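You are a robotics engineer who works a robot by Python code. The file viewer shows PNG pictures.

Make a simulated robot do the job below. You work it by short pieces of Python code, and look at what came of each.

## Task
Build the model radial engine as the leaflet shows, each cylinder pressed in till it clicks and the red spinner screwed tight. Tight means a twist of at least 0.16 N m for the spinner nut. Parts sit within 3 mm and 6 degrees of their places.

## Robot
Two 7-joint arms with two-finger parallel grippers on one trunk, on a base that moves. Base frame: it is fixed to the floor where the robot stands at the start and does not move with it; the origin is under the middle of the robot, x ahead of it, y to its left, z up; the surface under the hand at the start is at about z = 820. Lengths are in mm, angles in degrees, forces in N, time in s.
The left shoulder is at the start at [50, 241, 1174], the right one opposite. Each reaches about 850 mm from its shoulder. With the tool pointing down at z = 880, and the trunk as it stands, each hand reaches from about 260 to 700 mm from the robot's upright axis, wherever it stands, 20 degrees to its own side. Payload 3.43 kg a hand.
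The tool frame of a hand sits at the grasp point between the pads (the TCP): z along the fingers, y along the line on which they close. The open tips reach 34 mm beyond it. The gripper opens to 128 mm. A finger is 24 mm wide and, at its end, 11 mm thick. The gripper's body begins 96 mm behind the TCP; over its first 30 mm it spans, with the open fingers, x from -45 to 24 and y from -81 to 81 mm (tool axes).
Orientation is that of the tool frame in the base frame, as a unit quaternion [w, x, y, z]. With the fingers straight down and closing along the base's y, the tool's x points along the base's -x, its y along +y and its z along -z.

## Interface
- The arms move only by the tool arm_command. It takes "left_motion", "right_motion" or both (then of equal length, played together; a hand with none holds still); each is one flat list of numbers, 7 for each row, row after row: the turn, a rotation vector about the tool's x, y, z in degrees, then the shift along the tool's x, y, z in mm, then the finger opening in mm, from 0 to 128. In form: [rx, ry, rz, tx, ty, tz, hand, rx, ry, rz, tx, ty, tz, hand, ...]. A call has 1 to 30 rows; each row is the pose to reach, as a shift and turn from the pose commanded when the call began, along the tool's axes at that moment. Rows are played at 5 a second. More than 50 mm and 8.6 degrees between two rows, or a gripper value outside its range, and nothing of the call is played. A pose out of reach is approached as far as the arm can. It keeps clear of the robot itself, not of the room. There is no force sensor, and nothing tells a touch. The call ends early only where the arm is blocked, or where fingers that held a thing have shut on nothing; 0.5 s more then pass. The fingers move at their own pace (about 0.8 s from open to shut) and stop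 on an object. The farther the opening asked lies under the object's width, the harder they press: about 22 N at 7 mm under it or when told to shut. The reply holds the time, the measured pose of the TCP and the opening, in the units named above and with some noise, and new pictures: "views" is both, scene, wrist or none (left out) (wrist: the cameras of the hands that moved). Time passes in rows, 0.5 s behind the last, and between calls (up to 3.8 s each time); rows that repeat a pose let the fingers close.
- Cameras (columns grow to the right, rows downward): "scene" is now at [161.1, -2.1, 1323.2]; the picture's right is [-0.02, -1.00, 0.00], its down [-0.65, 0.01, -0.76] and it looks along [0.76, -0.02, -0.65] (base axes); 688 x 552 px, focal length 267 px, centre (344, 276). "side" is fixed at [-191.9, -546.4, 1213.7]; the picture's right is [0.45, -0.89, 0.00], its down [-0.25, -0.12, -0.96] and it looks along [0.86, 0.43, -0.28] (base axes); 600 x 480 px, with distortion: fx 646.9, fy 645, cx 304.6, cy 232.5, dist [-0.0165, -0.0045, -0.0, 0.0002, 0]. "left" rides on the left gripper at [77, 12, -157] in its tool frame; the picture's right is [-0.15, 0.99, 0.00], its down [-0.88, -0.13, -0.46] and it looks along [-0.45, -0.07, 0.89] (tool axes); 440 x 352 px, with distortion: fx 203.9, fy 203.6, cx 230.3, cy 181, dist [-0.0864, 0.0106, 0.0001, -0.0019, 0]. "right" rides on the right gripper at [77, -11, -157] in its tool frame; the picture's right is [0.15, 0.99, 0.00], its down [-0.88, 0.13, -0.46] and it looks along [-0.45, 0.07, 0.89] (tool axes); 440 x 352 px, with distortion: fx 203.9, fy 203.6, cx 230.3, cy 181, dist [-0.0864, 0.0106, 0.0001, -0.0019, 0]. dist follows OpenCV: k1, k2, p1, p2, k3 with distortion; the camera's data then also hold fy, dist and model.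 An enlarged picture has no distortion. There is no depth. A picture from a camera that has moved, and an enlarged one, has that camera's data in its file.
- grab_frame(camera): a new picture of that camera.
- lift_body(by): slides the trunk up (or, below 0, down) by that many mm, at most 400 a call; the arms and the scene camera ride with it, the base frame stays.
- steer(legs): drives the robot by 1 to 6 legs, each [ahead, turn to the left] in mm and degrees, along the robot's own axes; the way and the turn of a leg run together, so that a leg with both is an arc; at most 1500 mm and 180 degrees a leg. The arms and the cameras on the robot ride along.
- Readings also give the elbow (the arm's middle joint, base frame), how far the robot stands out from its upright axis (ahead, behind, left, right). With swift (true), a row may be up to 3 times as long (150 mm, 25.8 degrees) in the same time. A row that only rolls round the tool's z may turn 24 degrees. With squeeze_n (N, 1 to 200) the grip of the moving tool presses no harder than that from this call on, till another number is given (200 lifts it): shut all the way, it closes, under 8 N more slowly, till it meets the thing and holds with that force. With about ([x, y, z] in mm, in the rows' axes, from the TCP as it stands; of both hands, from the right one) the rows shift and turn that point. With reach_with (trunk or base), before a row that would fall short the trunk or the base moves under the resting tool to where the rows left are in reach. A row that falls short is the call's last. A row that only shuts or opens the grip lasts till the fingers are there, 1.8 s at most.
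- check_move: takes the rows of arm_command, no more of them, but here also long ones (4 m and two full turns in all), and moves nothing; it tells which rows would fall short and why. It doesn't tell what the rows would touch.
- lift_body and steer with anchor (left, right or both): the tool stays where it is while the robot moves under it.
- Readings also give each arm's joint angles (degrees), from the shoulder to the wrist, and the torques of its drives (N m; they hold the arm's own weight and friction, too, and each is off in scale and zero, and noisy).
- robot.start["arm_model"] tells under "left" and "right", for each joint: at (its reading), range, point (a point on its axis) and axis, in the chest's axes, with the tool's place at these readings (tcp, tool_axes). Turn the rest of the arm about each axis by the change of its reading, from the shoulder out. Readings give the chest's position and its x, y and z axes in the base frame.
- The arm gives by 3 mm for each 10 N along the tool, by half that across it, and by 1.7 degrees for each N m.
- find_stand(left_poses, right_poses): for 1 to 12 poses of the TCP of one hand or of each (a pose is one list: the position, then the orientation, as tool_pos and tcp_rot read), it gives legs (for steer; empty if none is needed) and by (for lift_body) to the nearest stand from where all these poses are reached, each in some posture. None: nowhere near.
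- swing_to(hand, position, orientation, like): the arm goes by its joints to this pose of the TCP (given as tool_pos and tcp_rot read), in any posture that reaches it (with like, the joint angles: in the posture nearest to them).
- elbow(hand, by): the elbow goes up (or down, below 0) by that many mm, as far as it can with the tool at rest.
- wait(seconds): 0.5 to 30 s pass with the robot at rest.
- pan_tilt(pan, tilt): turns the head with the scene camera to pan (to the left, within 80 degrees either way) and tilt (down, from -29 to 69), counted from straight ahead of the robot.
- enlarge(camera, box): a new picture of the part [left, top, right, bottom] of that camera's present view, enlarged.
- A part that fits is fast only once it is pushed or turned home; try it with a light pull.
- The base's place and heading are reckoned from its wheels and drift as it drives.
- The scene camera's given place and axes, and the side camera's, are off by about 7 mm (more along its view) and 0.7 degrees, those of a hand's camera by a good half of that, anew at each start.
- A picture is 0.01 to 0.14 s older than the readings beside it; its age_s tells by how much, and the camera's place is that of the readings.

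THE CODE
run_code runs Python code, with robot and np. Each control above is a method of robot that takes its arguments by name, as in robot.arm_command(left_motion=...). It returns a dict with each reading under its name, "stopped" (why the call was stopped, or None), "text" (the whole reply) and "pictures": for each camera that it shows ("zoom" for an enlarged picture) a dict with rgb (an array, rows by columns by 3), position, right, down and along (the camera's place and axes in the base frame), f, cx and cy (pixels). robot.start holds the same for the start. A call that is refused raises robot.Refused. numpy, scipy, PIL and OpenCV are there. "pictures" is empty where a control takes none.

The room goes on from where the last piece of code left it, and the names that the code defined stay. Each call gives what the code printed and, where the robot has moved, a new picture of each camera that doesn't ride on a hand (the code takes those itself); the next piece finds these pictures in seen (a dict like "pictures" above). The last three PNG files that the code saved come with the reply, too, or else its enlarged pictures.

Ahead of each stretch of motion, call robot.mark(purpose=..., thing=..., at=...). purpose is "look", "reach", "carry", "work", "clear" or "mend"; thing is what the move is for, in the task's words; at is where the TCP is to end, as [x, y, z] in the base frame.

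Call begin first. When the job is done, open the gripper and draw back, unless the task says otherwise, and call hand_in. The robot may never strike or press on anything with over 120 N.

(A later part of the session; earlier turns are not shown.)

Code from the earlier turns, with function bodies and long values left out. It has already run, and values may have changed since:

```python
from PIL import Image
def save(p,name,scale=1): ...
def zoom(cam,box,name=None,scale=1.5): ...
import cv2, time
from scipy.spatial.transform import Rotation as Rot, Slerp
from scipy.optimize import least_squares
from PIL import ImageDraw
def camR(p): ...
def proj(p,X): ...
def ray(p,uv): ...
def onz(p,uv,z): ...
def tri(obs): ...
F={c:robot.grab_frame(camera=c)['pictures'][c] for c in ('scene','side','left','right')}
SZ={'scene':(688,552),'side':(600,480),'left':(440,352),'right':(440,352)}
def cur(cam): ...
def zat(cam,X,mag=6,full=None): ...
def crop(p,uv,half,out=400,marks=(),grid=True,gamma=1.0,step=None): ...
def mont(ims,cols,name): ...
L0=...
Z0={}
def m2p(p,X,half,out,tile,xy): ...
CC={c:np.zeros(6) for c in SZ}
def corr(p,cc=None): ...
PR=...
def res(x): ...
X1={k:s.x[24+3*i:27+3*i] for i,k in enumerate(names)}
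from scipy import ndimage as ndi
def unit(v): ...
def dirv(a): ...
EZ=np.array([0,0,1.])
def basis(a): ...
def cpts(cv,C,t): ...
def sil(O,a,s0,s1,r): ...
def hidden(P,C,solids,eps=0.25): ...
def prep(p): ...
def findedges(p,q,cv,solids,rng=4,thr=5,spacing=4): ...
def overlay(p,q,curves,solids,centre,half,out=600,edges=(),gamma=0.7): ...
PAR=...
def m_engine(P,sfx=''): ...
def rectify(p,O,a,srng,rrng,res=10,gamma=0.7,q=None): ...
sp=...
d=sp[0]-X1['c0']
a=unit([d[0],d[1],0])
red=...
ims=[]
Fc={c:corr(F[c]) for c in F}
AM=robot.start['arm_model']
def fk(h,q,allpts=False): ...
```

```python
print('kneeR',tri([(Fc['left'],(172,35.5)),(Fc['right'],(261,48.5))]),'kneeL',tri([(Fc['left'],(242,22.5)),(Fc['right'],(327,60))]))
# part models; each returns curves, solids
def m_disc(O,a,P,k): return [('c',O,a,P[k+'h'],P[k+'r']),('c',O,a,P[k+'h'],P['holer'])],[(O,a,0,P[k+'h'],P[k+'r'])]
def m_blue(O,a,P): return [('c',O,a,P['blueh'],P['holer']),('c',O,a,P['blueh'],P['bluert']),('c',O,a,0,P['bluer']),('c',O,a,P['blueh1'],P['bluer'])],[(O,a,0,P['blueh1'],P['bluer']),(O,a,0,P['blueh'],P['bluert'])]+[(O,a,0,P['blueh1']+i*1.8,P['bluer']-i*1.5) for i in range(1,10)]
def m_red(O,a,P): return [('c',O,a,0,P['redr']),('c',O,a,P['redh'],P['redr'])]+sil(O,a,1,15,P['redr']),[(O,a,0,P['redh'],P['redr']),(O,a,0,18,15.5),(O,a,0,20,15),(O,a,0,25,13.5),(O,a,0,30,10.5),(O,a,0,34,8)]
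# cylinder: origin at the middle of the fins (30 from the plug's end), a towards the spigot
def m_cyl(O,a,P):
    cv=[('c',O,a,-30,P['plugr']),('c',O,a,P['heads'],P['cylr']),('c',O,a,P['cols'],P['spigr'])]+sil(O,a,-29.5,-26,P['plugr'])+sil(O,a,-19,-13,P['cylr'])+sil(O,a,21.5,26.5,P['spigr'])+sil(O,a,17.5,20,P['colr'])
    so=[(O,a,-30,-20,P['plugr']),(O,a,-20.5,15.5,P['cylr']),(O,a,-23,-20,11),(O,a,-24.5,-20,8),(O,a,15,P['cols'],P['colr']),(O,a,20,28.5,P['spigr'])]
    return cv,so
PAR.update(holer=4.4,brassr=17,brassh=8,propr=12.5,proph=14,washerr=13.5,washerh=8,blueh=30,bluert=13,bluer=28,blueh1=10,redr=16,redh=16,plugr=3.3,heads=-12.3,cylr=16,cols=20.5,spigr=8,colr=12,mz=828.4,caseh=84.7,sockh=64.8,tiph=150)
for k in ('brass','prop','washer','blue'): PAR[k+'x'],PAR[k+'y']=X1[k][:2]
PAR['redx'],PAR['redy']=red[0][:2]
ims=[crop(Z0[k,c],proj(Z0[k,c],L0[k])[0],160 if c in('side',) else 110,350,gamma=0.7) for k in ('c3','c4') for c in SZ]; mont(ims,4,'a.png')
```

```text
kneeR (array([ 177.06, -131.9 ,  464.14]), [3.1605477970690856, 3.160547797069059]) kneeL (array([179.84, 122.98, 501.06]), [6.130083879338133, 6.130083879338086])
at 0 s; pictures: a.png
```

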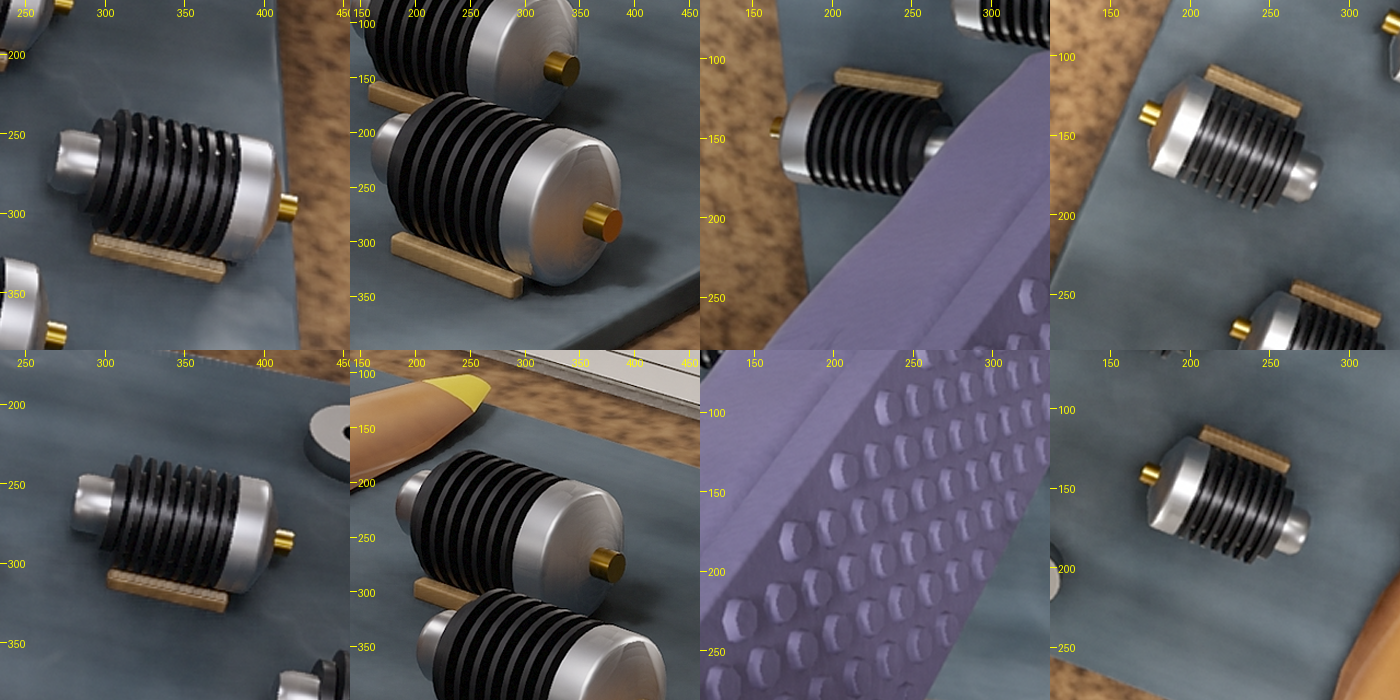

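```python
class Tr(dict):
    def __getitem__(s,k): s.used.add(k); return dict.__getitem__(s,k)
for c in SZ:
    for i in range(6): PAR[f'{c}{i}']=CC[c][i]
PRI={f'{c}{i}':(0,PR[c][i]) for c in SZ for i in range(6)}
def vec(P,k,n=6): return np.array([P[f'{k}{i}'] for i in range(n)])
def camq(p,P=None):
    P=PAR if P is None else P
    q=corr({k:p[k] for k in ('position','right','down','along','f','cx','cy','fy','dist','cam') if k in p},vec(P,p['cam']))
    if 'shot' in p:
        s=vec(P,p['shot']); Rs=Rot.from_rotvec(np.radians(s[:3])).as_matrix(); c=p.get('pivot',q['position'])
        q['position']=c+Rs@(q['position']-c)+s[3:]
        for k in ('right','down','along'): q[k]=Rs@q[k]
    if 'stand' in p:
        s=vec(P,p['stand']); Rs=Rot.from_rotvec(np.radians(s[:3])).as_matrix(); c=np.array([611,0,900.])
        q['position']=c+Rs@(q['position']-c)+s[3:]
        for k in ('right','down','along'): q[k]=Rs@q[k]
    return q
def fingermask(p,grow=3):
    im=ndi.gaussian_filter(np.asarray(p['rgb']).astype(np.float32),(1.5,1.5,0)); r,g,b=im[...,0],im[...,1],im[...,2]
    m=(b>g*1.18+2)&(r>g*1.04+1)&(b>r*0.98); m=ndi.binary_opening(m,iterations=3); return ndi.binary_dilation(m,iterations=grow)
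def fit(obs,free,rngs=(4,2.5,1.5),pri=None,sig=0.6,verbose=True,extra=None):
    pri={**PRI,**(pri or {})}; free=list(free); idx={k:i for i,k in enumerate(free)}
    for rng in rngs:
        E=[]
        for ob in obs:
            p,mf=ob[:2]
            T=Tr(PAR);T.used=set(); q=camq(p,T); cv,so=mf(T); used=[k for k in T.used if k in idx]
            if len(ob)>2: so=so+ob[2]
            es=[(i,findedges(p,q,c,so,rng*p.get('rs',1))) for i,c in enumerate(cv)]; es=[(i,e) for i,e in es if e is not None]
            E.append((p,mf,used,es))
        def rs(p,mf,es,P):
            q=camq(p,P);cv,_=mf(P)
            return np.concatenate([((proj(q,cpts(cv[i],q['position'],t))-e)*N).sum(1) for i,(t,e,N) in es])/p.get('rs',1)
        for it in range(3):
            H=np.zeros((len(free),)*2);g=np.zeros(len(free));rms=[]
            for p,mf,used,es in E:
                if not es: rms.append((0,0)); continue
                r=rs(p,mf,es,PAR); rms.append((len(r),round(float(np.median(abs(r))),2)))
                if not used: continue
                J=np.stack([(rs(p,mf,es,{**PAR,k:PAR[k]+1e-3})-r)/1e-3 for k in used],1)
                w0=np.concatenate([np.full(len(t),min(1,6/len(t)) if len(t)>12 else 0.4) for i,(t,e,N) in es])
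                w=w0/(1+(r/(rng*0.35))**2)/sig**2; ii=[idx[k] for k in used]
                H[np.ix_(ii,ii)]+=J.T@(J*w[:,None]); g[ii]+=J.T@(w*r)
            for k in free:
                m,s=pri.get(k,(PAR[k],5)); H[idx[k],idx[k]]+=1/s**2; g[idx[k]]+=(PAR[k]-m)/s**2
            dx=-np.linalg.solve(H,g)
            for k in free: PAR[k]+=dx[idx[k]]
    sd=dict(zip(free,np.sqrt(np.diag(np.linalg.inv(H)))))
    if verbose: print(' '.join(f'{k}={PAR[k]:.2f}({sd[k]:.2f})' for k in free if not k.startswith('sh_'))); print(rms)
    return E,sd
def show(E,centres,half_mm,name,cols=4,out=350):
    ims=[]
    for (p,mf,_,es),c in zip(E,centres):
        q=camq(p); cv,so=mf(PAR); c=np.asarray(c,float); half=half_mm*q['f']/((c-q['position'])@q['along'])
        ims.append(overlay(p,q,cv,so,c,half,out,[e[1] for _,e in es]))
    mont(ims,cols,name)
for k,o in {'c3':dict(scene=(298,209),side=(612,226),right=(1142,111)),'c4':dict(scene=(293,544),side=(614,568),right=(1143,472))}.items():
    X1[k]=tri([(corr(Z0[k,c]),m2p(Z0[k,c],L0[k],160 if c=='side' else 110,350,0,xy)) for c,xy in o.items()])[0]
for i in range(5):
    k=f'c{i}'; PAR[k+'x'],PAR[k+'y'],_=X1[k]+30*dirv(71.7); PAR[k+'a']=71.7
def pos(P,k,h=0): return np.array([P[k+'x'],P[k+'y'],P['mz']+h])
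MF={'eng':m_engine,'blue':lambda P:m_blue(pos(P,'blue'),EZ,P),'red':lambda P:m_red(pos(P,'red'),EZ,P)}
for k in ('brass','prop','washer'): MF[k]=lambda P,k=k:m_disc(pos(P,k),EZ,P,k)
for i in range(5): MF[f'c{i}']=lambda P,k=f'c{i}':m_cyl(pos(P,k,16),dirv(P[k+'a']),P)
skip={('washer','left'),('blue','left'),('blue','right'),('red','left'),('red','right'),('c4','left')}
OBS0=[];cen=[]
for k in MF:
    for c in SZ:
        if (k,c) in skip: continue
        p=Z0[k,c]
        if c in('left','right'): p['mask']=fingermask(p)
        occ=m_engine(PAR)[1] if k!='eng' else []
        if k[0]=='c':
            for j in range(5):
                if f'c{j}'!=k: occ=occ+MF[f'c{j}'](PAR)[1]
        OBS0.append((p,MF[k],occ)); cen.append([611,-2,900] if k=='eng' else pos(PAR,k,14))
free=[k for k in PAR if k not in('baser','baseh')]
t0=time.time(); E,sd=fit(OBS0,free); print(time.time()-t0)
show(E[:20],cen[:20],38,'a.png',5,330); show(E[20:],cen[20:],38,'b.png',5,330)
```

```text
ex=611.45(1.25) ey=-2.79(1.21) mz=826.86(2.19) ea=161.70(0.15) caseh=85.36(0.31) caser=30.12(0.13) sockh=65.26(0.23) sockR=41.23(0.16) sockro=12.55(0.07) sockri=8.28(0.06) shr=3.96(0.05) tiph=150.63(0.55) holer=4.32(0.05) brassr=17.01(0.10) brassh=8.10(0.15) propr=12.57(0.08) proph=14.07(0.10) washerr=13.59(0.09) washerh=8.02(0.13) blueh=30.10(0.18) bluert=13.02(0.12) bluer=28.13(0.17) blueh1=12.06(0.26) redr=16.01(0.08) redh=15.91(0.14) plugr=3.48(0.03) heads=-12.79(0.08) cylr=16.05(0.07) cols=19.14(0.20) spigr=7.85(0.07) colr=12.31(0.08) brassx=768.98(1.58) brassy=22.14(1.42) propx=686.20(1.35) propy=-191.50(1.23) washerx=727.43(1.52) washery=-336.99(1.49) bluex=800.39(1.72) bluey=124.80(1.64) redx=682.33(1.64) redy=262.01(1.88) scene0=-0.70(0.05) scene1=0.17(0.10) scene2=-0.94(0.09) scene3=0.86(1.32) scene4=3.04(1.49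) scene5=0.69(2.17) side0=0.11(0.02) side1=0.01(0.13) side2=0.18(0.04) side3=1.21(2.04) side4=2.93(1.89) side5=-3.56(3.28) left0=0.12(0.07) left1=0.20(0.08) left2=-0.04(0.12) left3=-2.50(1.28) left4=1.63(1.27) left5=-5.07(2.08) right0=0.06(0.08) right1=-0.36(0.08) right2=0.18(0.12) right3=3.32(1.23) right4=0.62(1.29) right5=2.96(2.15) c0x=444.21(1.19) c0y=-189.65(1.11) c0a=71.69(0.19) c1x=485.96(1.19) c1y=-261.69(1.23) c1a=71.57(0.20) c2x=562.38(1.19) c2y=-228.85(1.20) c2a=71.54(0.21) c3x=604.18(1.27) c3y=-300.89(1.36) c3a=71.61(0.22) c4x=680.62(1.36) c4y=-268.02(1.36) c4a=71.70(0.25)
[(264, 0.04), (223, 0.05), (230, 0.21), (133, 0.06), (120, 0.03), (32, 0.11), (51, 0.2), (69, 0.22), (56, 0.04), (76, 0.01), (56, 0.01), (47, 0.02), (49, 0.02), (66, 0.03), (46, 0.01), (43, 0.01), (50, 0.19), (80, 0.01), (45, 0.03), (60, 0.2), (74, 0.11), (41, 0.04), (45, 0.25), (51, 0.18), (83, 0.14), (44, 0.16), (51, 0.22), (61, 0.15), (75, 0.04), (41, 0.18), (54, 0.28), (52, 0.22), (77, 0.1), (35, 0.19), (53, 0.22), (46, 0.24), (53, 0.14), (43, 0.15)]
4.360406160354614
at 0 s; pictures: a.png, b.png
```

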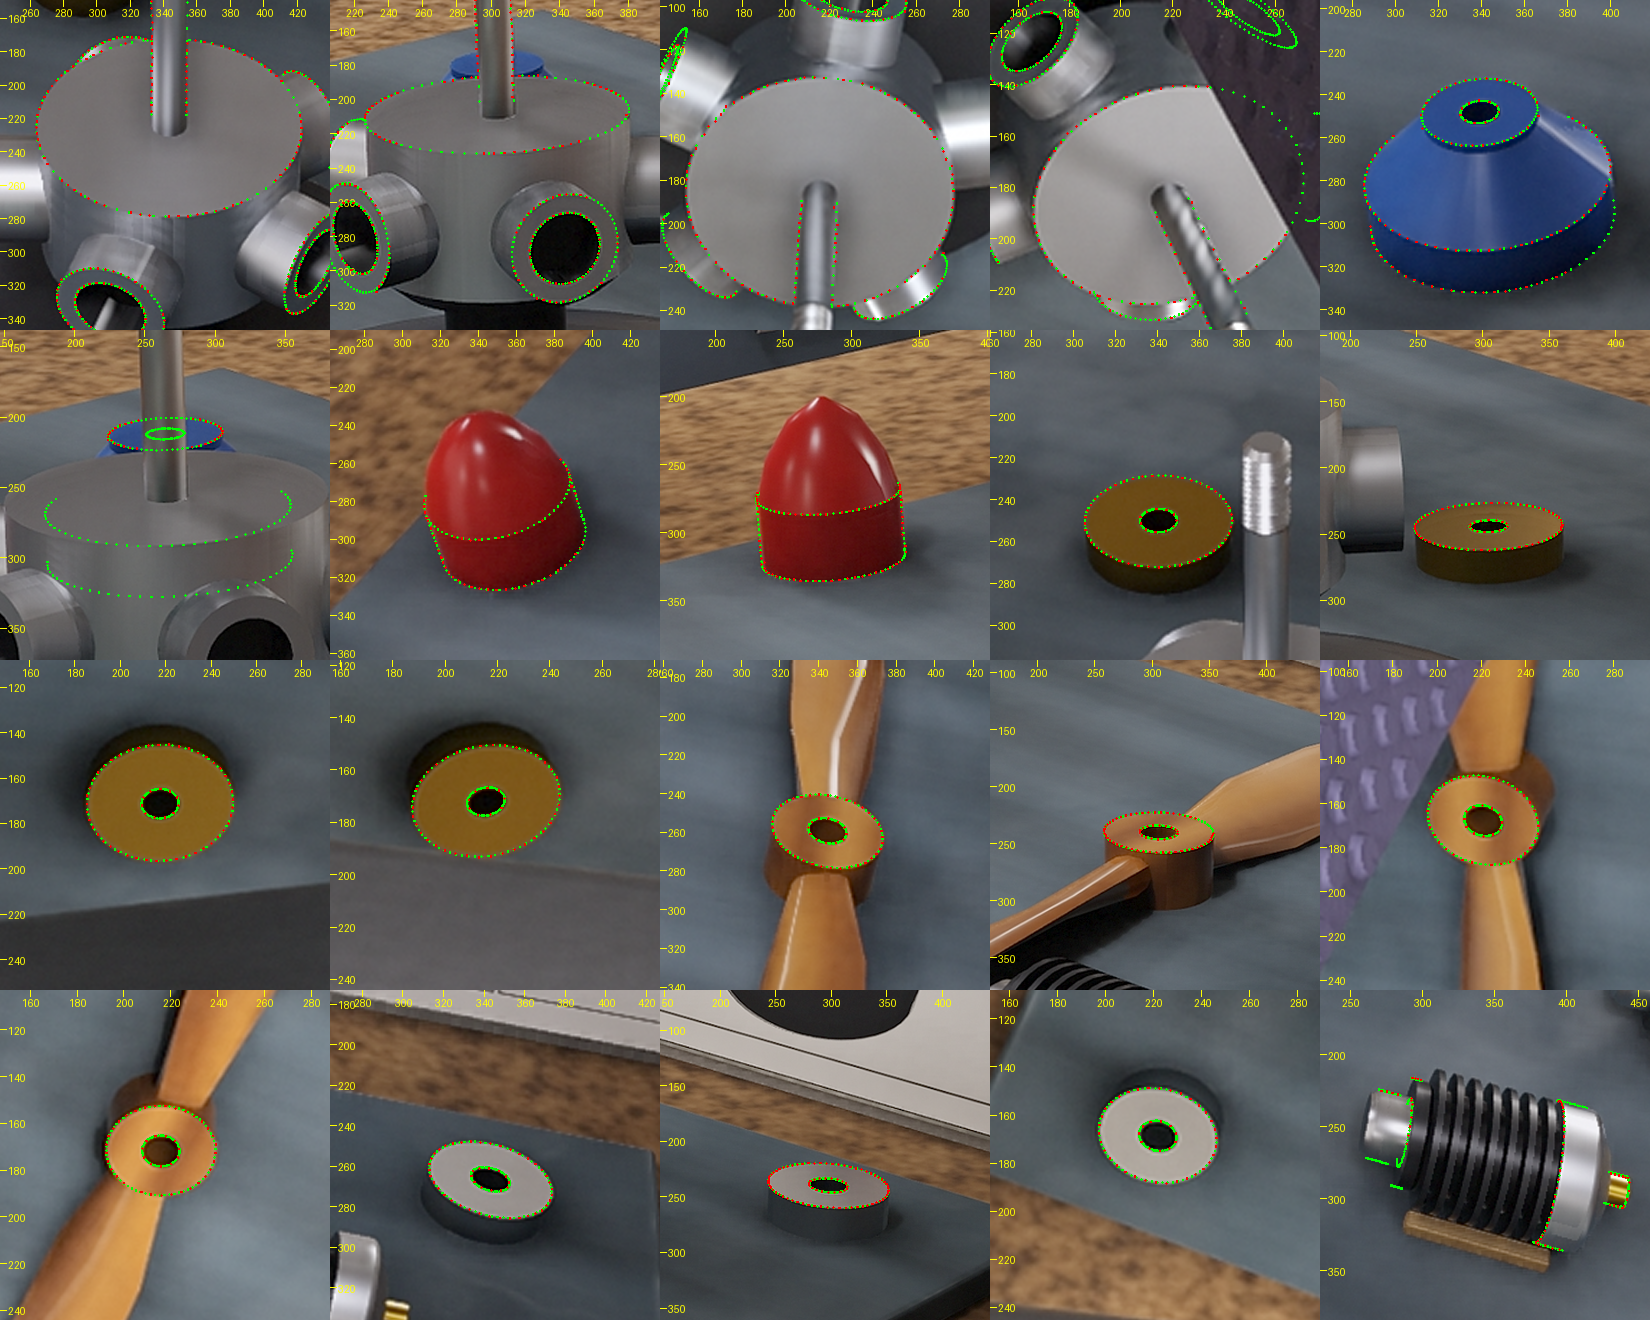

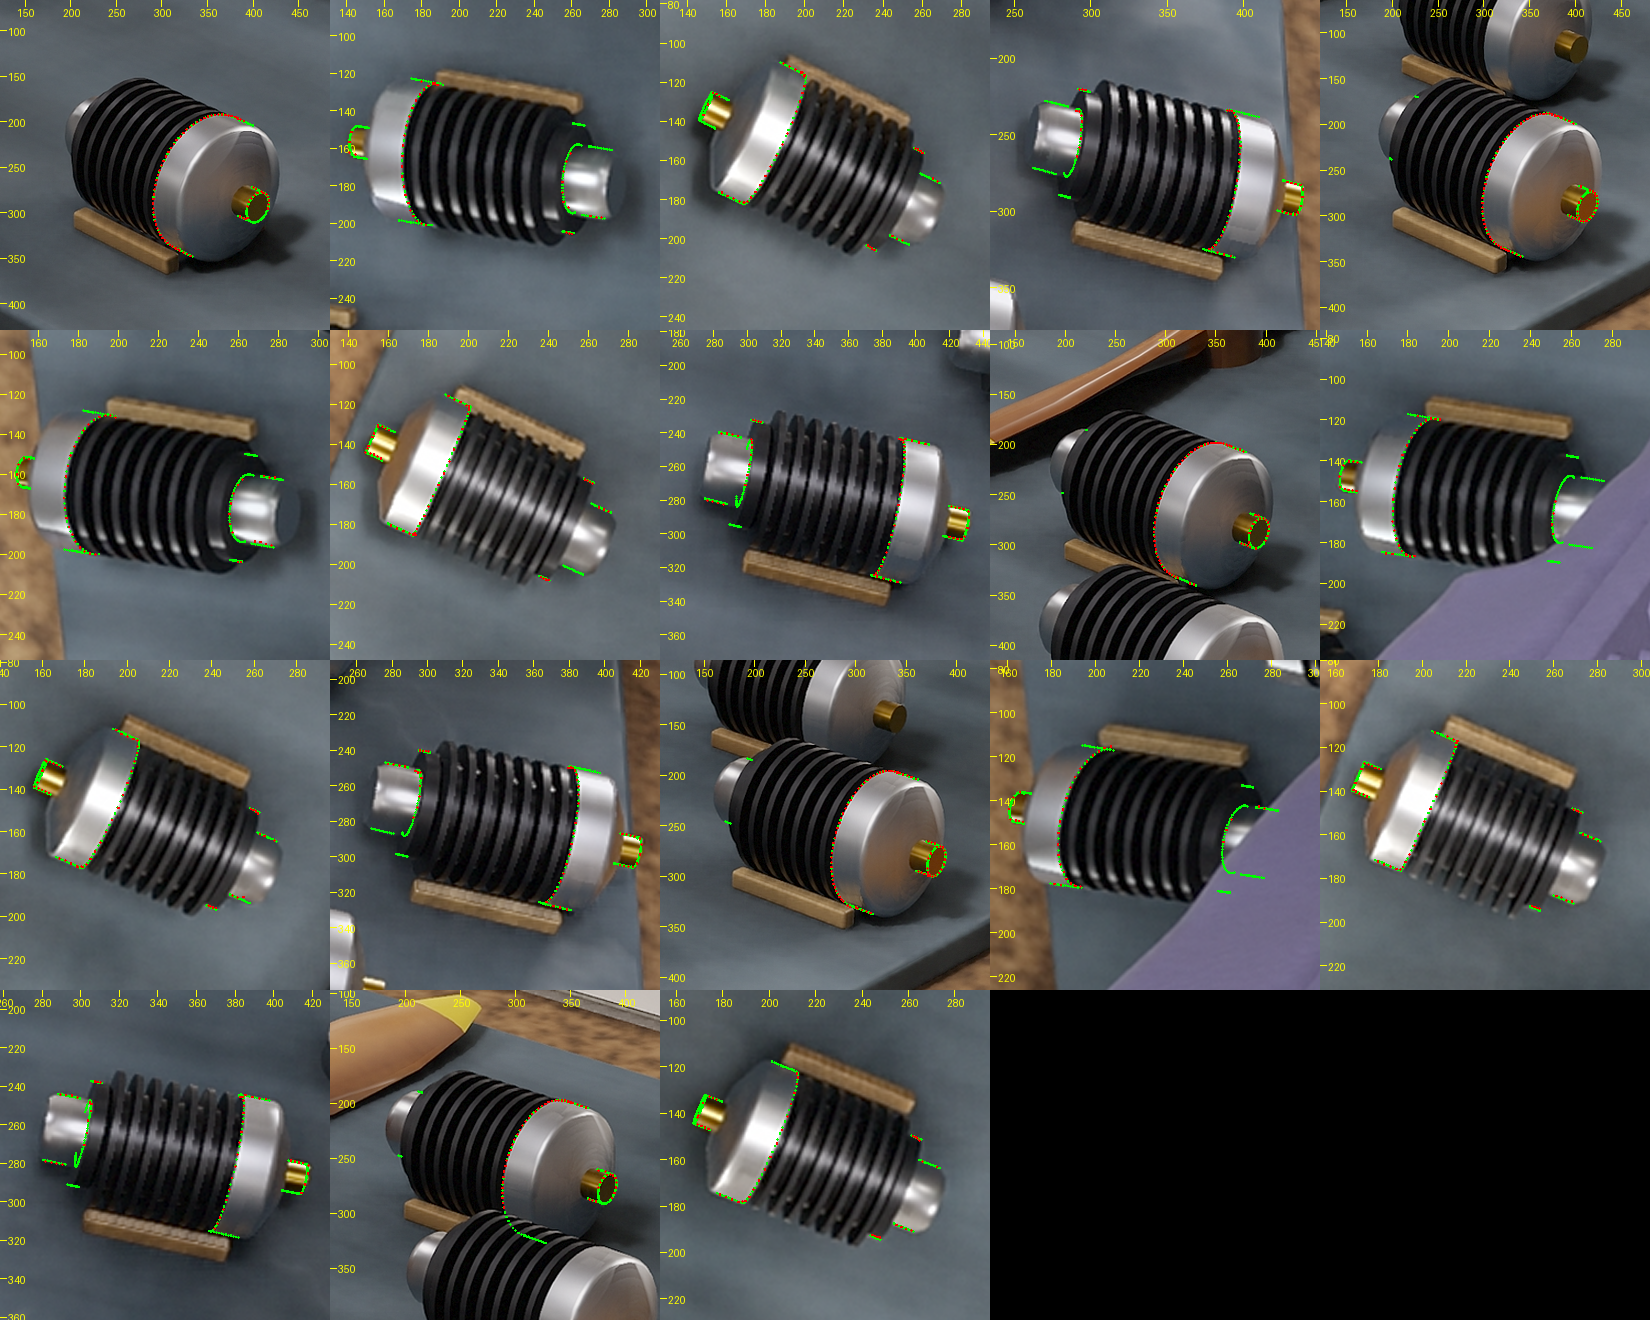

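```python
NOM=dict(caseh=85,caser=30,sockh=65,sockR=41,sockro=12.5,tiph=150,brassr=17,brassh=8,propr=12.5,proph=14,washerr=13.5,washerh=8,blueh=30,bluert=13,bluer=28,blueh1=12,redr=16,redh=16,cylr=16,baser=70,baseh=12)
PAR.update(NOM)
E,sd=fit(OBS0,[k for k in PAR if k not in NOM])
def Rdown(psi,tilt=0):
    x=dirv(psi);z=-EZ;R=np.c_[x,np.cross(z,x),z]
    return R@Rot.from_euler('y',tilt,degrees=True).as_matrix()
def q2R(q): return Rot.from_quat([q[1],q[2],q[3],q[0]]).as_matrix()
def R2q(R): q=Rot.from_matrix(R).as_quat(); return [q[3],q[0],q[1],q[2]]
def pl(P,R): return [float(v) for v in list(P)+R2q(R)]
def EO(): return np.array([PAR['ex'],PAR['ey'],PAR['mz']])
rp=[pl(pos(PAR,k,40),Rdown(71.7)) for k in('c0','c4')]+[pl(EO()+dirv(a)*78+EZ*89,Rdown(a+180)) for a in (17.7,89.7,161.7,305.7)]+[pl(pos(PAR,k,35),Rdown(-18)) for k in('prop','washer')]
lp=[pl(pos(PAR,k,35),Rdown(150)) for k in('brass','blue','red')]+[pl(EO()+EZ*195,Rdown(150))]
print(robot.find_stand(left_poses=lp,right_poses=rp)['text'])
for uv in [(522,466),(497,482),(468,503),(445,519)]:
    d=ray(Fc['scene'],uv); v=dirv(71.7); v0=np.array([298.45,-392.43,0])@v+25; t=(v0-Fc['scene']['position']@v)/(d@v); X=Fc['scene']['position']+t*d; print(X,X@dirv(-18.3))
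```

```text
ex=610.15(1.18) ey=-3.42(1.13) mz=828.69(1.86) ea=161.72(0.15) sockri=8.25(0.05) shr=3.94(0.05) holer=4.30(0.04) plugr=3.47(0.02) heads=-12.87(0.05) cols=18.91(0.08) spigr=7.79(0.06) colr=12.25(0.07) brassx=767.03(1.23) brassy=21.40(1.31) propx=684.69(1.17) propy=-191.29(1.21) washerx=725.76(1.27) washery=-336.14(1.26) bluex=798.09(1.33) bluey=123.52(1.36) redx=680.58(1.49) redy=260.06(1.23) scene0=-0.71(0.05) scene1=0.18(0.10) scene2=-0.97(0.09) scene3=1.29(1.24) scene4=2.69(1.45) scene5=1.61(1.67) side0=0.09(0.02) side1=0.01(0.13) side2=0.17(0.04) side3=0.65(2.02) side4=1.66(1.76) side5=-0.89(1.42) left0=0.12(0.06) left1=0.19(0.08) left2=-0.06(0.12) left3=-3.25(1.14) left4=1.40(1.24) left5=-4.59(1.87) right0=0.08(0.07) right1=-0.38(0.08) right2=0.16(0.12) right3=3.88(1.17) right4=0.71(1.24) right5=3.51(1.84) c0x=443.78(1.16) c0y=-189.33(1.05) c0a=71.67(0.19) c1x=485.33(1.19) c1y=-261.03(1.07) c1a=71.65(0.20) c2x=561.40(1.17) c2y=-228.33(1.10) c2a=71.62(0.21) c3x=603.05(1.22) c3y=-300.07(1.14) c3a=71.64(0.22) c4x=679.10(1.21) c4y=-267.35(1.20) c4a=71.71(0.25)
[(265, 0.04), (222, 0.04), (232, 0.23), (133, 0.06), (120, 0.04), (31, 0.02), (52, 0.25), (70, 0.25), (56, 0.04), (76, 0.23), (56, 0.06), (48, 0.23), (49, 0.05), (66, 0.04), (46, 0.22), (43, 0.01), (50, 0.21), (80, 0.04), (45, 0.01), (59, 0.23), (75, 0.04), (43, 0.19), (47, 0.23), (53, 0.2), (84, 0.05), (46, 0.19), (51, 0.22), (58, 0.19), (75, 0.03), (43, 0.21), (54, 0.29), (52, 0.22), (78, 0.2), (35, 0.08), (51, 0.19), (47, 0.23), (54, 0.19), (43, 0.16)]
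legs: None
by: None
[ 311.56 -370.43  686.06] 412.1117820829159
[ 312.04 -370.59  557.03] 412.6184953077694
[ 307.6  -369.12  344.24] 407.9404427707103
[ 304.09 -367.96   95.35] 404.2485110137912
at 0 s; pictures: scene, side
```

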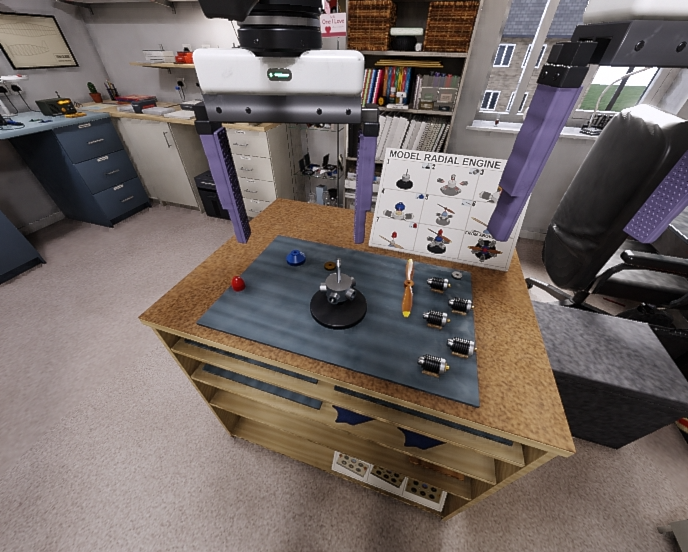

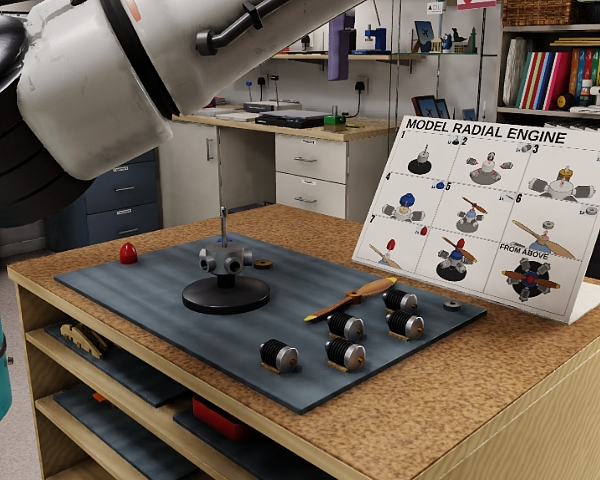

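```python
rn=['c0','c4','s17','s89','s161','s305','prop','washer']; ln=['brass','blue','red','shaft']
for n,p in zip(rn,rp): print('R',n,robot.find_stand(right_poses=[p])['text'].replace('\n',' '))
for n,p in zip(ln,lp): print('L',n,robot.find_stand(left_poses=[p])['text'].replace('\n',' '))
print('Rall',robot.find_stand(right_poses=rp)['text'].replace('\n',' '))
print('Lall',robot.find_stand(left_poses=lp)['text'].replace('\n',' '))
```

```text
R c0 legs: [] by: 0.0
R c4 legs: [[75.0, 0.0], [0.0, 30.0]] by: 0.0
R s17 legs: [[0.0, 56.3], [270.4, 0.0], [0.0, -56.3]] by: 0.0
R s89 legs: [[0.0, 45.0], [106.1, 0.0], [0.0, -30.0]] by: 0.0
R s161 legs: [[0.0, 15.0]] by: 0.0
R s305 legs: [[0.0, 45.0], [106.1, 0.0], [0.0, -30.0]] by: 0.0
R prop legs: [[75.0, 0.0], [0.0, 30.0]] by: 0.0
R washer legs: [[0.0, -45.0], [106.1, 0.0], [0.0, 75.0]] by: 0.0
L brass legs: [[75.0, 0.0], [0.0, -60.0]] by: 0.0
L blue legs: [[75.0, 0.0], [0.0, -60.0]] by: 0.0
L red legs: [[75.0, 0.0], [0.0, -30.0]] by: 0.0
L shaft legs: [[75.0, 0.0], [0.0, -15.0]] by: 0.0
Rall legs: [[0.0, 45.0], [212.1, 0.0], [0.0, -30.0]] by: 0.0
Lall legs: [[75.0, 0.0], [0.0, -60.0]] by: 0.0
at 0 s; pictures: scene, side
```

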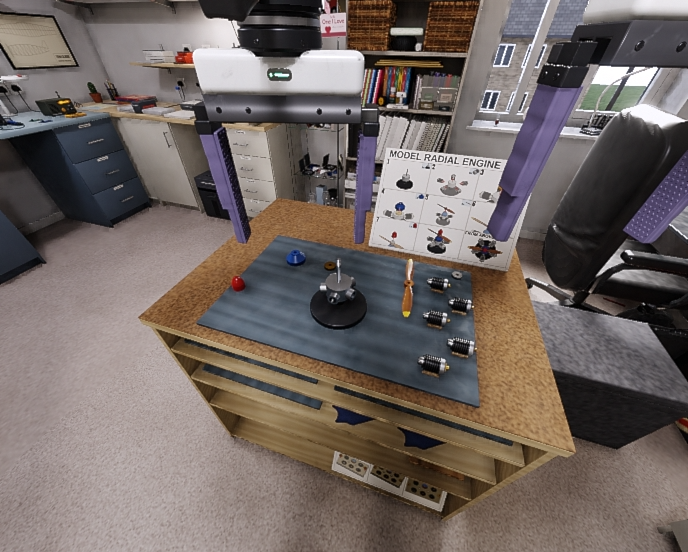

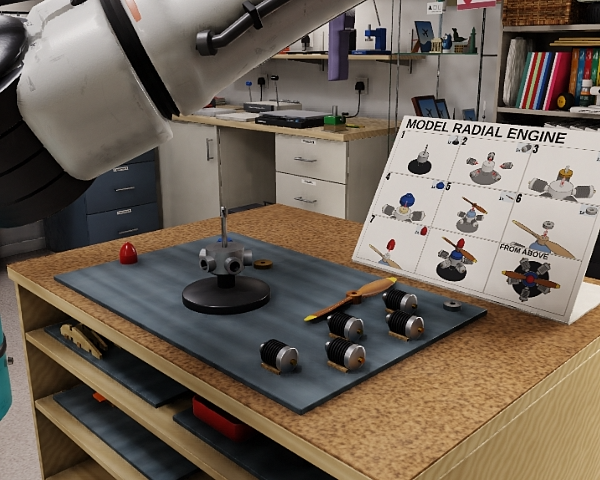

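```python
U=dirv(-18.3);V=dirv(71.7)
def endof(legs,x=0,y=0,h=0):
    for a,t in legs:
        ch=a*np.sinc(t/360); x+=ch*np.cos(np.radians(h+t/2)); y+=ch*np.sin(np.radians(h+t/2)); h+=t
    return np.array([x,y,h])
for v in (60,190):
  for u in (660,700,730,760,800):
    r=robot.find_stand(left_poses=[pl(U*u+V*(v+240)+EZ*900,Rdown(120))],right_poses=[pl(U*u+V*(v-240)+EZ*900,Rdown(0))])
    e=None if r['legs'] is None else endof(r['legs']); print(v,u,e,None if e is None else e[:2]@U[:2],r['by'])
```

```text
60 660 [ 75.02 -75.02 -15.  ] 94.78670430158355 0.0
60 700 [ 75.02 -75.02 -15.  ] 94.78670430158355 0.0
60 730 None None None
60 760 None None None
60 800 None None None
190 660 [149.98 149.98 -15.  ] 95.30055960643168 0.0
190 700 [149.98 149.98 -15.  ] 95.30055960643168 0.0
190 730 None None None
190 760 None None None
190 800 None None None
at 0 s; pictures: scene, side
```

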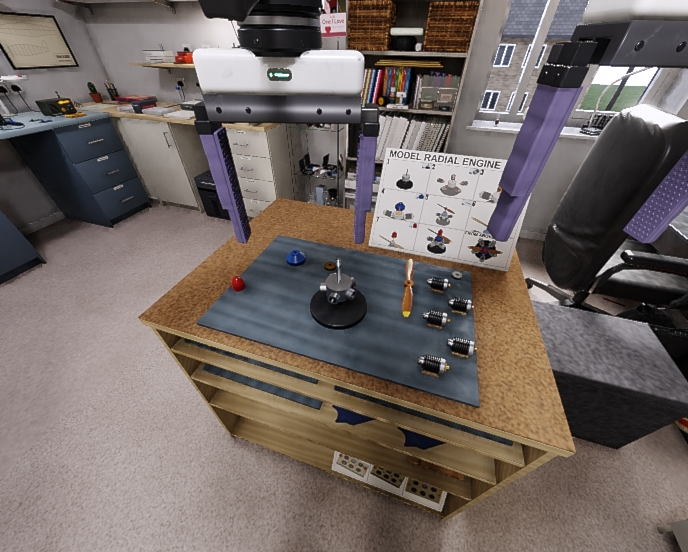

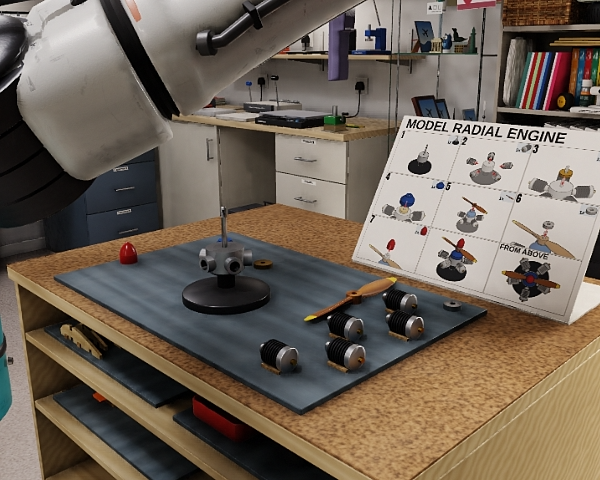

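```python
def ik(h,P,R,q0,stand,ez=None,chz=1173.6):
    Rz=Rot.from_euler('z',stand[2],degrees=True).as_matrix(); Pc=Rz.T@(np.asarray(P)-[stand[0],stand[1],chz]); Rc=Rz.T@R
    lim=np.array(AM[h]['range'])
    def f(q):
        p,r,pts,_=fk(h,q,True)
        return np.r_[p-Pc,Rot.from_matrix(r@Rc.T).as_rotvec()*300,(q-q0)*0.003,[0 if ez is None else (pts[3][2]-ez)*0.02]]
    s=least_squares(f,np.clip(q0,lim[:,0]+.01,lim[:,1]-.01),bounds=(lim[:,0],lim[:,1]))
    return s.x,np.linalg.norm(s.fun[:6]),fk(h,s.x,True)[2][3]
q0=np.array(AM['right']['at'])
T={k:(pos(PAR,k,40),71.7) for k in('c0','c1','c4')}
T.update({f's{int(a)}':(EO()+dirv(a)*78+EZ*89,psi) for a,psi in ((17.7,197.7),(89.7,-90.3),(161.7,-18.3),(233.7,53.7),(305.7,125.7))})
T.update({k:(pos(PAR,k,35),0) for k in('prop','washer','brass','blue','red')}); T['shaft']=(EO()+EZ*195,0)
for st in [(176,198,10),(183,215,4)]:
    print(st,np.array(st[:2])@U[:2])
    for k,(P,psi) in T.items():
        qq=q0.copy();qq[6]=50-psi
        print(k,*[ (lambda a:(np.round(a[0]),round(a[1],1)))(ik('right',P,Rdown(psi),qq,st,ez)) for ez in (0,100)])
```

```text
(176, 198, 10) 104.92837778342891
c0 (array([  88.,  118., -106.,  140., -103.,   78.,  -39.]), np.float64(0.0)) (array([ 43., 118., -75., 140., -98.,  57., -35.]), np.float64(0.0))
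c1 (array([  88.,  116., -103.,  123.,  -97.,   77.,  -53.]), np.float64(0.0)) (array([ 40., 117., -71., 123., -87.,  56., -52.]), np.float64(0.0))
c4 (array([  95.,   80., -109.,   84.,  -88.,   77.,  -58.]), np.float64(0.0)) (array([ 125.,   75., -147.,   84.,  -78.,   68.,  -59.]), np.float64(0.0))
s17 (array([  90.,   52.,  -94.,  100.,  -90.,   86., -139.]), np.float64(0.0)) (array([ 118.,   44., -133.,  100.,  -73.,   65., -143.]), np.float64(0.0))
s89 (array([ 90.,  49., -94., 115., -91.,  86., 167.]), np.float64(0.0)) (array([ 117.,   42., -127.,  115.,  -79.,   66.,  165.]), np.float64(0.0))
s161 (array([ 91.,  64., -95., 134., -93.,  86.,  98.]), np.float64(0.0)) (array([ 126.,   55., -136.,  134.,  -85.,   66.,   98.]), np.float64(0.0))
s233 (array([ 92.,  79., -97., 129., -93.,  86.,   6.]), np.float64(0.0)) (array([ 137.,   72., -147.,  129.,  -87.,   73.,    6.]), np.float64(0.0))
s305 (array([ 91.,  68., -95., 108., -91.,  86., -76.]), np.float64(0.0)) (array([ 129.,   58., -145.,  108.,  -76.,   66.,  -78.]), np.float64(0.0))
prop (array([  94.,   75., -108.,   92.,  -89.,   76.,   27.]), np.float64(0.0)) (array([ 123.,   68., -147.,   92.,  -78.,   64.,   25.]), np.float64(0.0))
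washer (array([  93.,   70., -112.,   57.,  -78.,   75.,   -5.]), np.float64(0.0)) (array([ 112.,   64., -147.,   57.,  -60.,   66.,   -9.]), np.float64(0.0))
brass (array([  91.,   40., -106.,   75.,  -85.,   75.,   45.]), np.float64(0.0)) (array([ 112.,   27., -147.,   75.,  -52.,   55.,   36.]), np.float64(0.0))
blue (array([  91.,   20., -110.,   56.,  -78.,   75.,   44.]), np.float64(0.0)) (array([ 105.,    9., -147.,   56.,  -40.,   60.,   34.]), np.float64(0.0))
red (array([  91.,   10., -106.,   74.,  -85.,   75.,   73.]), np.float64(0.0)) (array([ 112.,   -4., -141.,   74.,  -45.,   52.,   61.]), np.float64(0.0))
shaft (array([ 88.,  61., -71., 117., -83., 106.,  67.]), np.float64(0.0)) (array([ 128.,   59., -119.,  117.,  -71.,   86.,   62.]), np.float64(0.0))
(183, 215, 4) 106.23648437547635
c0 (array([  87.,  110., -104.,  136., -102.,   78.,  -40.]), np.float64(0.0)) (array([ 29., 113., -58., 136., -95.,  56., -37.]), np.float64(0.0))
c1 (array([  87.,  107., -101.,  119.,  -96.,   77.,  -54.]), np.float64(0.0)) (array([ 23., 112., -53., 119., -84.,  56., -54.]), np.float64(0.0))
c4 (array([  93.,   71., -107.,   78.,  -86.,   76.,  -61.]), np.float64(0.0)) (array([ 119.,   63., -147.,   78.,  -69.,   64.,  -64.]), np.float64(0.0))
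s17 (array([  90.,   45.,  -94.,   96.,  -90.,   86., -143.]), np.float64(0.0)) (array([ 116.,   38., -131.,   96.,  -71.,   65., -147.]), np.float64(0.0))
s89 (array([ 90.,  44., -94., 112., -91.,  86., 163.]), np.float64(0.0)) (array([ 115.,   37., -125.,  112.,  -77.,   66.,  161.]), np.float64(0.0))
s161 (array([ 91.,  59., -95., 131., -93.,  86.,  94.]), np.float64(0.0)) (array([ 122.,   51., -131.,  131.,  -84.,   66.,   94.]), np.float64(0.0))
s233 (array([ 91.,  73., -95., 125., -92.,  86.,   2.]), np.float64(0.0)) (array([ 135.,   62., -147.,  125.,  -82.,   66.,    1.]), np.float64(0.0))
s305 (array([ 91.,  61., -94., 104., -91.,  86., -79.]), np.float64(0.0)) (array([ 123.,   51., -139.,  104.,  -74.,   66.,  -82.]), np.float64(0.0))
prop (array([  92.,   67., -107.,   86.,  -88.,   76.,   23.]), np.float64(0.0)) (array([ 119.,   57., -147.,   86.,  -70.,   60.,   20.]), np.float64(0.0))
washer (array([  93.,   59., -115.,   47.,  -73.,   75.,  -10.]), np.float64(0.0)) (array([ 105.,   53., -147.,   47.,  -50.,   66.,  -15.]), np.float64(0.0))
brass (array([  91.,   32., -107.,   69.,  -83.,   75.,   40.]), np.float64(0.0)) (array([ 110.,   19., -147.,   69.,  -47.,   55.,   30.]), np.float64(0.0))
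blue (array([  91.,   11., -112.,   49.,  -74.,   75.,   39.]), np.float64(0.0)) (array([ 103.,    2., -147.,   49.,  -37.,   62.,   30.]), np.float64(0.0))
red (array([  91.,    4., -106.,   71.,  -84.,   75.,   69.]), np.float64(0.0)) (array([ 112.,  -10., -143.,   71.,  -40.,   52.,   56.]), np.float64(0.0))
shaft (array([ 88.,  55., -71., 113., -84., 106.,  63.]), np.float64(0.0)) (array([ 123.,   54., -114.,  113.,  -71.,   86.,   58.]), np.float64(0.0))
at 0 s; pictures: none, as the robot has not moved
```

```python
s=least_squares(lambda x:endof([[40,x[0]],[x[1],0],[40,9-x[0]]])[:2]-[180,205],[55,200]); legs=[[40,round(float(s.x[0]),1)],[round(float(s.x[1]),1),0],[40,round(float(9-s.x[0]),1)]]
print(legs,endof(legs))
LOG=[]
robot.mark(purpose='reach',thing='cylinder',at=[589,41,1216])
r=robot.steer(legs=legs); print(r['text']); LAST=r; LOG.append(r)
```

```text
[[40, 55.7], [201.1, 0], [40, -46.7]] [180.18 204.9    9.  ]
t: 6.4
left_tool_pos: [601.9, 308.4, 1172.5]
left_tcp_rot: [0.0, -0.079, 0.997, 0.0]
left_opening: 128.1
left_joint angles: [122.3, 15.2, -91.7, 79.1, 119.7, -102.1, 66.7]
left_joint torques: [13.49, 1.01, 4.91, -3.72, -0.07, 0.11, 0.02]
left_elbow: [432.5, 546.8, 1336.3]
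right_tool_pos: [584.3, 35.1, 1217.8]
right_tcp_rot: [-0.001, -0.078, 0.997, 0.001]
right_opening: 128.0
right_joint angles: [127.4, 45.8, -86.0, 97.7, -57.4, 115.2, -119.5]
right_joint torques: [9.6, -2.16, 4.84, -2.97, 0.01, 0.03, 0.01]
right_elbow: [476.8, -209.6, 1316.5]
trunk travel left (down, up): [-345.0, 56.0]
robot x, y, heading: [174.2, 196.4, 9.1]
stands out: [484.0, 280.0, 363.0, 514.0]
chest position: [175.3, 198.1, 1174.1]
chest axes: [[0.9877, 0.1566, 0.0], [-0.1566, 0.9877, 0.0002], [0.0, -0.0002, 1.0]]
head pan, tilt: [-1.3, 40.2]
at 6 s; pictures: scene, side
```

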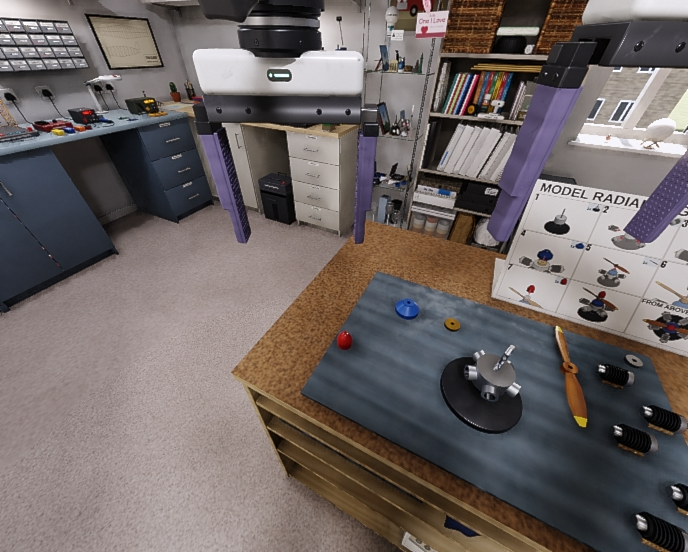

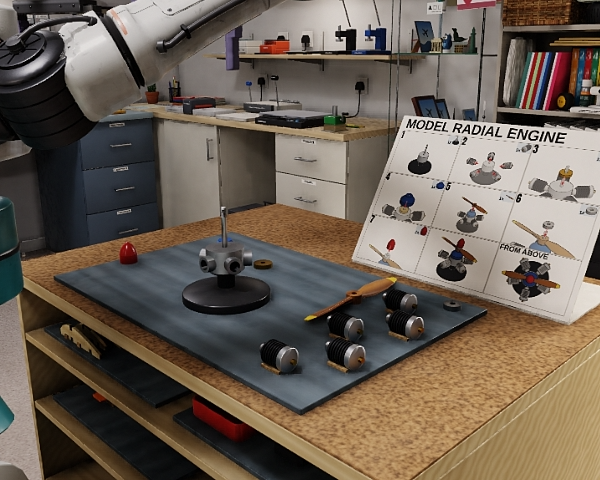

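```python
for p in Z0.values(): p['stand']='old'
for i in range(6): PAR[f'old{i}']=0.; PRI[f'old{i}']=(0,[.02,.02,1.5,15,15,.3][i])
NS=[0]
def newshot(ps,pivot,sr=0.08,st=0.4):
    k=f'sh_{NS[0]}_'; NS[0]+=1
    for i in range(6): PAR[f'{k}{i}']=0.; PRI[f'{k}{i}']=(0,sr if i<3 else st)
    for p in ps: p['shot']=k; p['pivot']=np.array(pivot,float)
    return k
for c in ('left','right'): newshot([p for (k,cc),p in Z0.items() if cc==c],robot.start[c+'_tool_pos'])
newshot([p for (k,cc),p in Z0.items() if cc=='scene'],F['scene']['position'])
def full(c):
    p=cur(c); p['cam']=c
    if c=='side': p['stand']='old'
    return p
F1={c:full(c) for c in SZ}
for FF,rd in ((F,robot.start),(F1,LAST)):
    for c in('left','right'):
        R=q2R(rd[c+'_tcp_rot']); print(c,R.T@(FF[c]['position']-rd[c+'_tool_pos']),np.degrees(Rot.from_matrix(R.T@camR(FF[c]).T).as_rotvec()))
mont([Image.fromarray(F1[c]['rgb']).resize((880,704)) for c in('left','right')],2,'a.png')
print(LAST['right_tcp_rot'],LAST['right_joint angles'])
```

```text
left [  77.68   12.57 -155.78] [-19.88 -23.37  96.39]
right [  77.28  -12.21 -160.05] [-22.26 -19.27  79.89]
left [  75.76   11.98 -158.  ] [-20.06 -23.3   96.37]
right [  76.65  -12.75 -156.99] [-22.34 -19.21  79.96]
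[-0.001, -0.078, 0.997, 0.001] [127.4, 45.8, -86.0, 97.7, -57.4, 115.2, -119.5]
at 6 s; pictures: a.png
```

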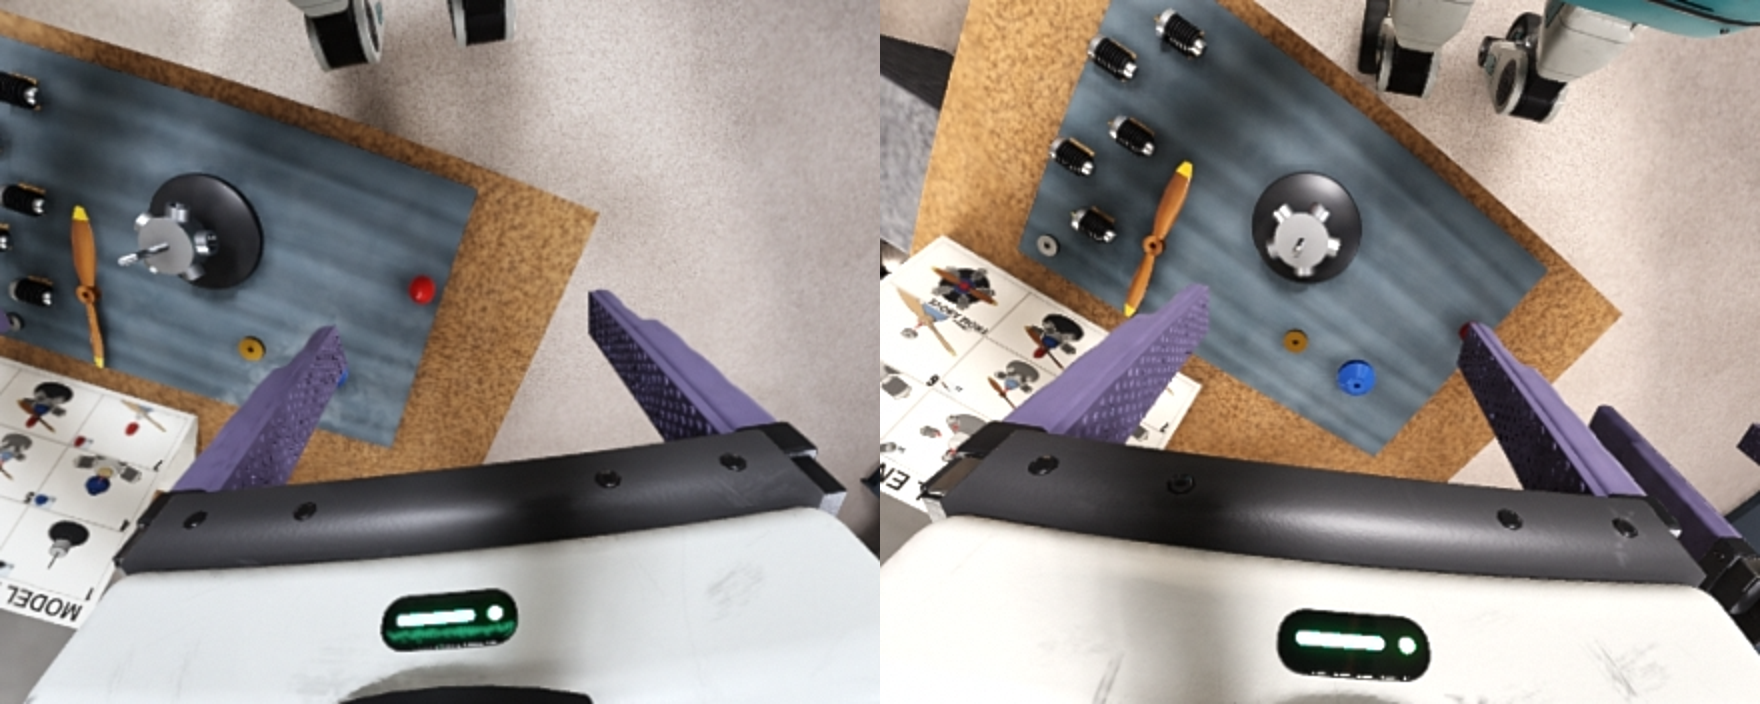

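```python
for k,c,uv in (('brass','right',((1296-880)/2,341/2)),('washer','right',((1047-880)/2,245/2)),('prop','right',((1153-880)/2,244/2)),('brass','left',(251/2,349/2)),('prop','left',(87/2,294/2)),('brass','scene',(452,323))):
    print(k,c,onz(camq(F1[c]),uv,PAR['mz']+PAR[k+'h'])-pos(PAR,k,PAR[k+'h']))
def cen_of(k): return EO()+EZ*85 if k=='eng' else pos(PAR,k,14)
Z1={}
for c,ks in dict(right=['eng','blue','brass','prop','washer','c0','c1','c2','c3','c4'],left=['eng','red','brass','prop','c2','c4'],scene=['eng','red','blue','brass','prop','washer','c2','c4']).items():
    for k in ks: Z1[k,c]=zat(c,cen_of(k),5 if k=='eng' else 6,camq(F1[c]))
ks=[('brass','right'),('washer','right'),('prop','right'),('blue','right'),('brass','left'),('prop','left'),('brass','scene'),('washer','scene')]
mont([crop(Z1[kc],proj(Z1[kc],cen_of(kc[0]))[0],80,350,gamma=0.7) for kc in ks],4,'a.png')
```

```text
brass right [-8.7   1.07  0.  ]
washer right [-7.03  1.2   0.  ]
prop right [-8.66  1.31  0.  ]
brass left [-4.69 -0.71  0.  ]
prop left [-4.82  1.12  0.  ]
brass scene [-3.72  0.71  0.  ]
at 6 s; pictures: a.png
```

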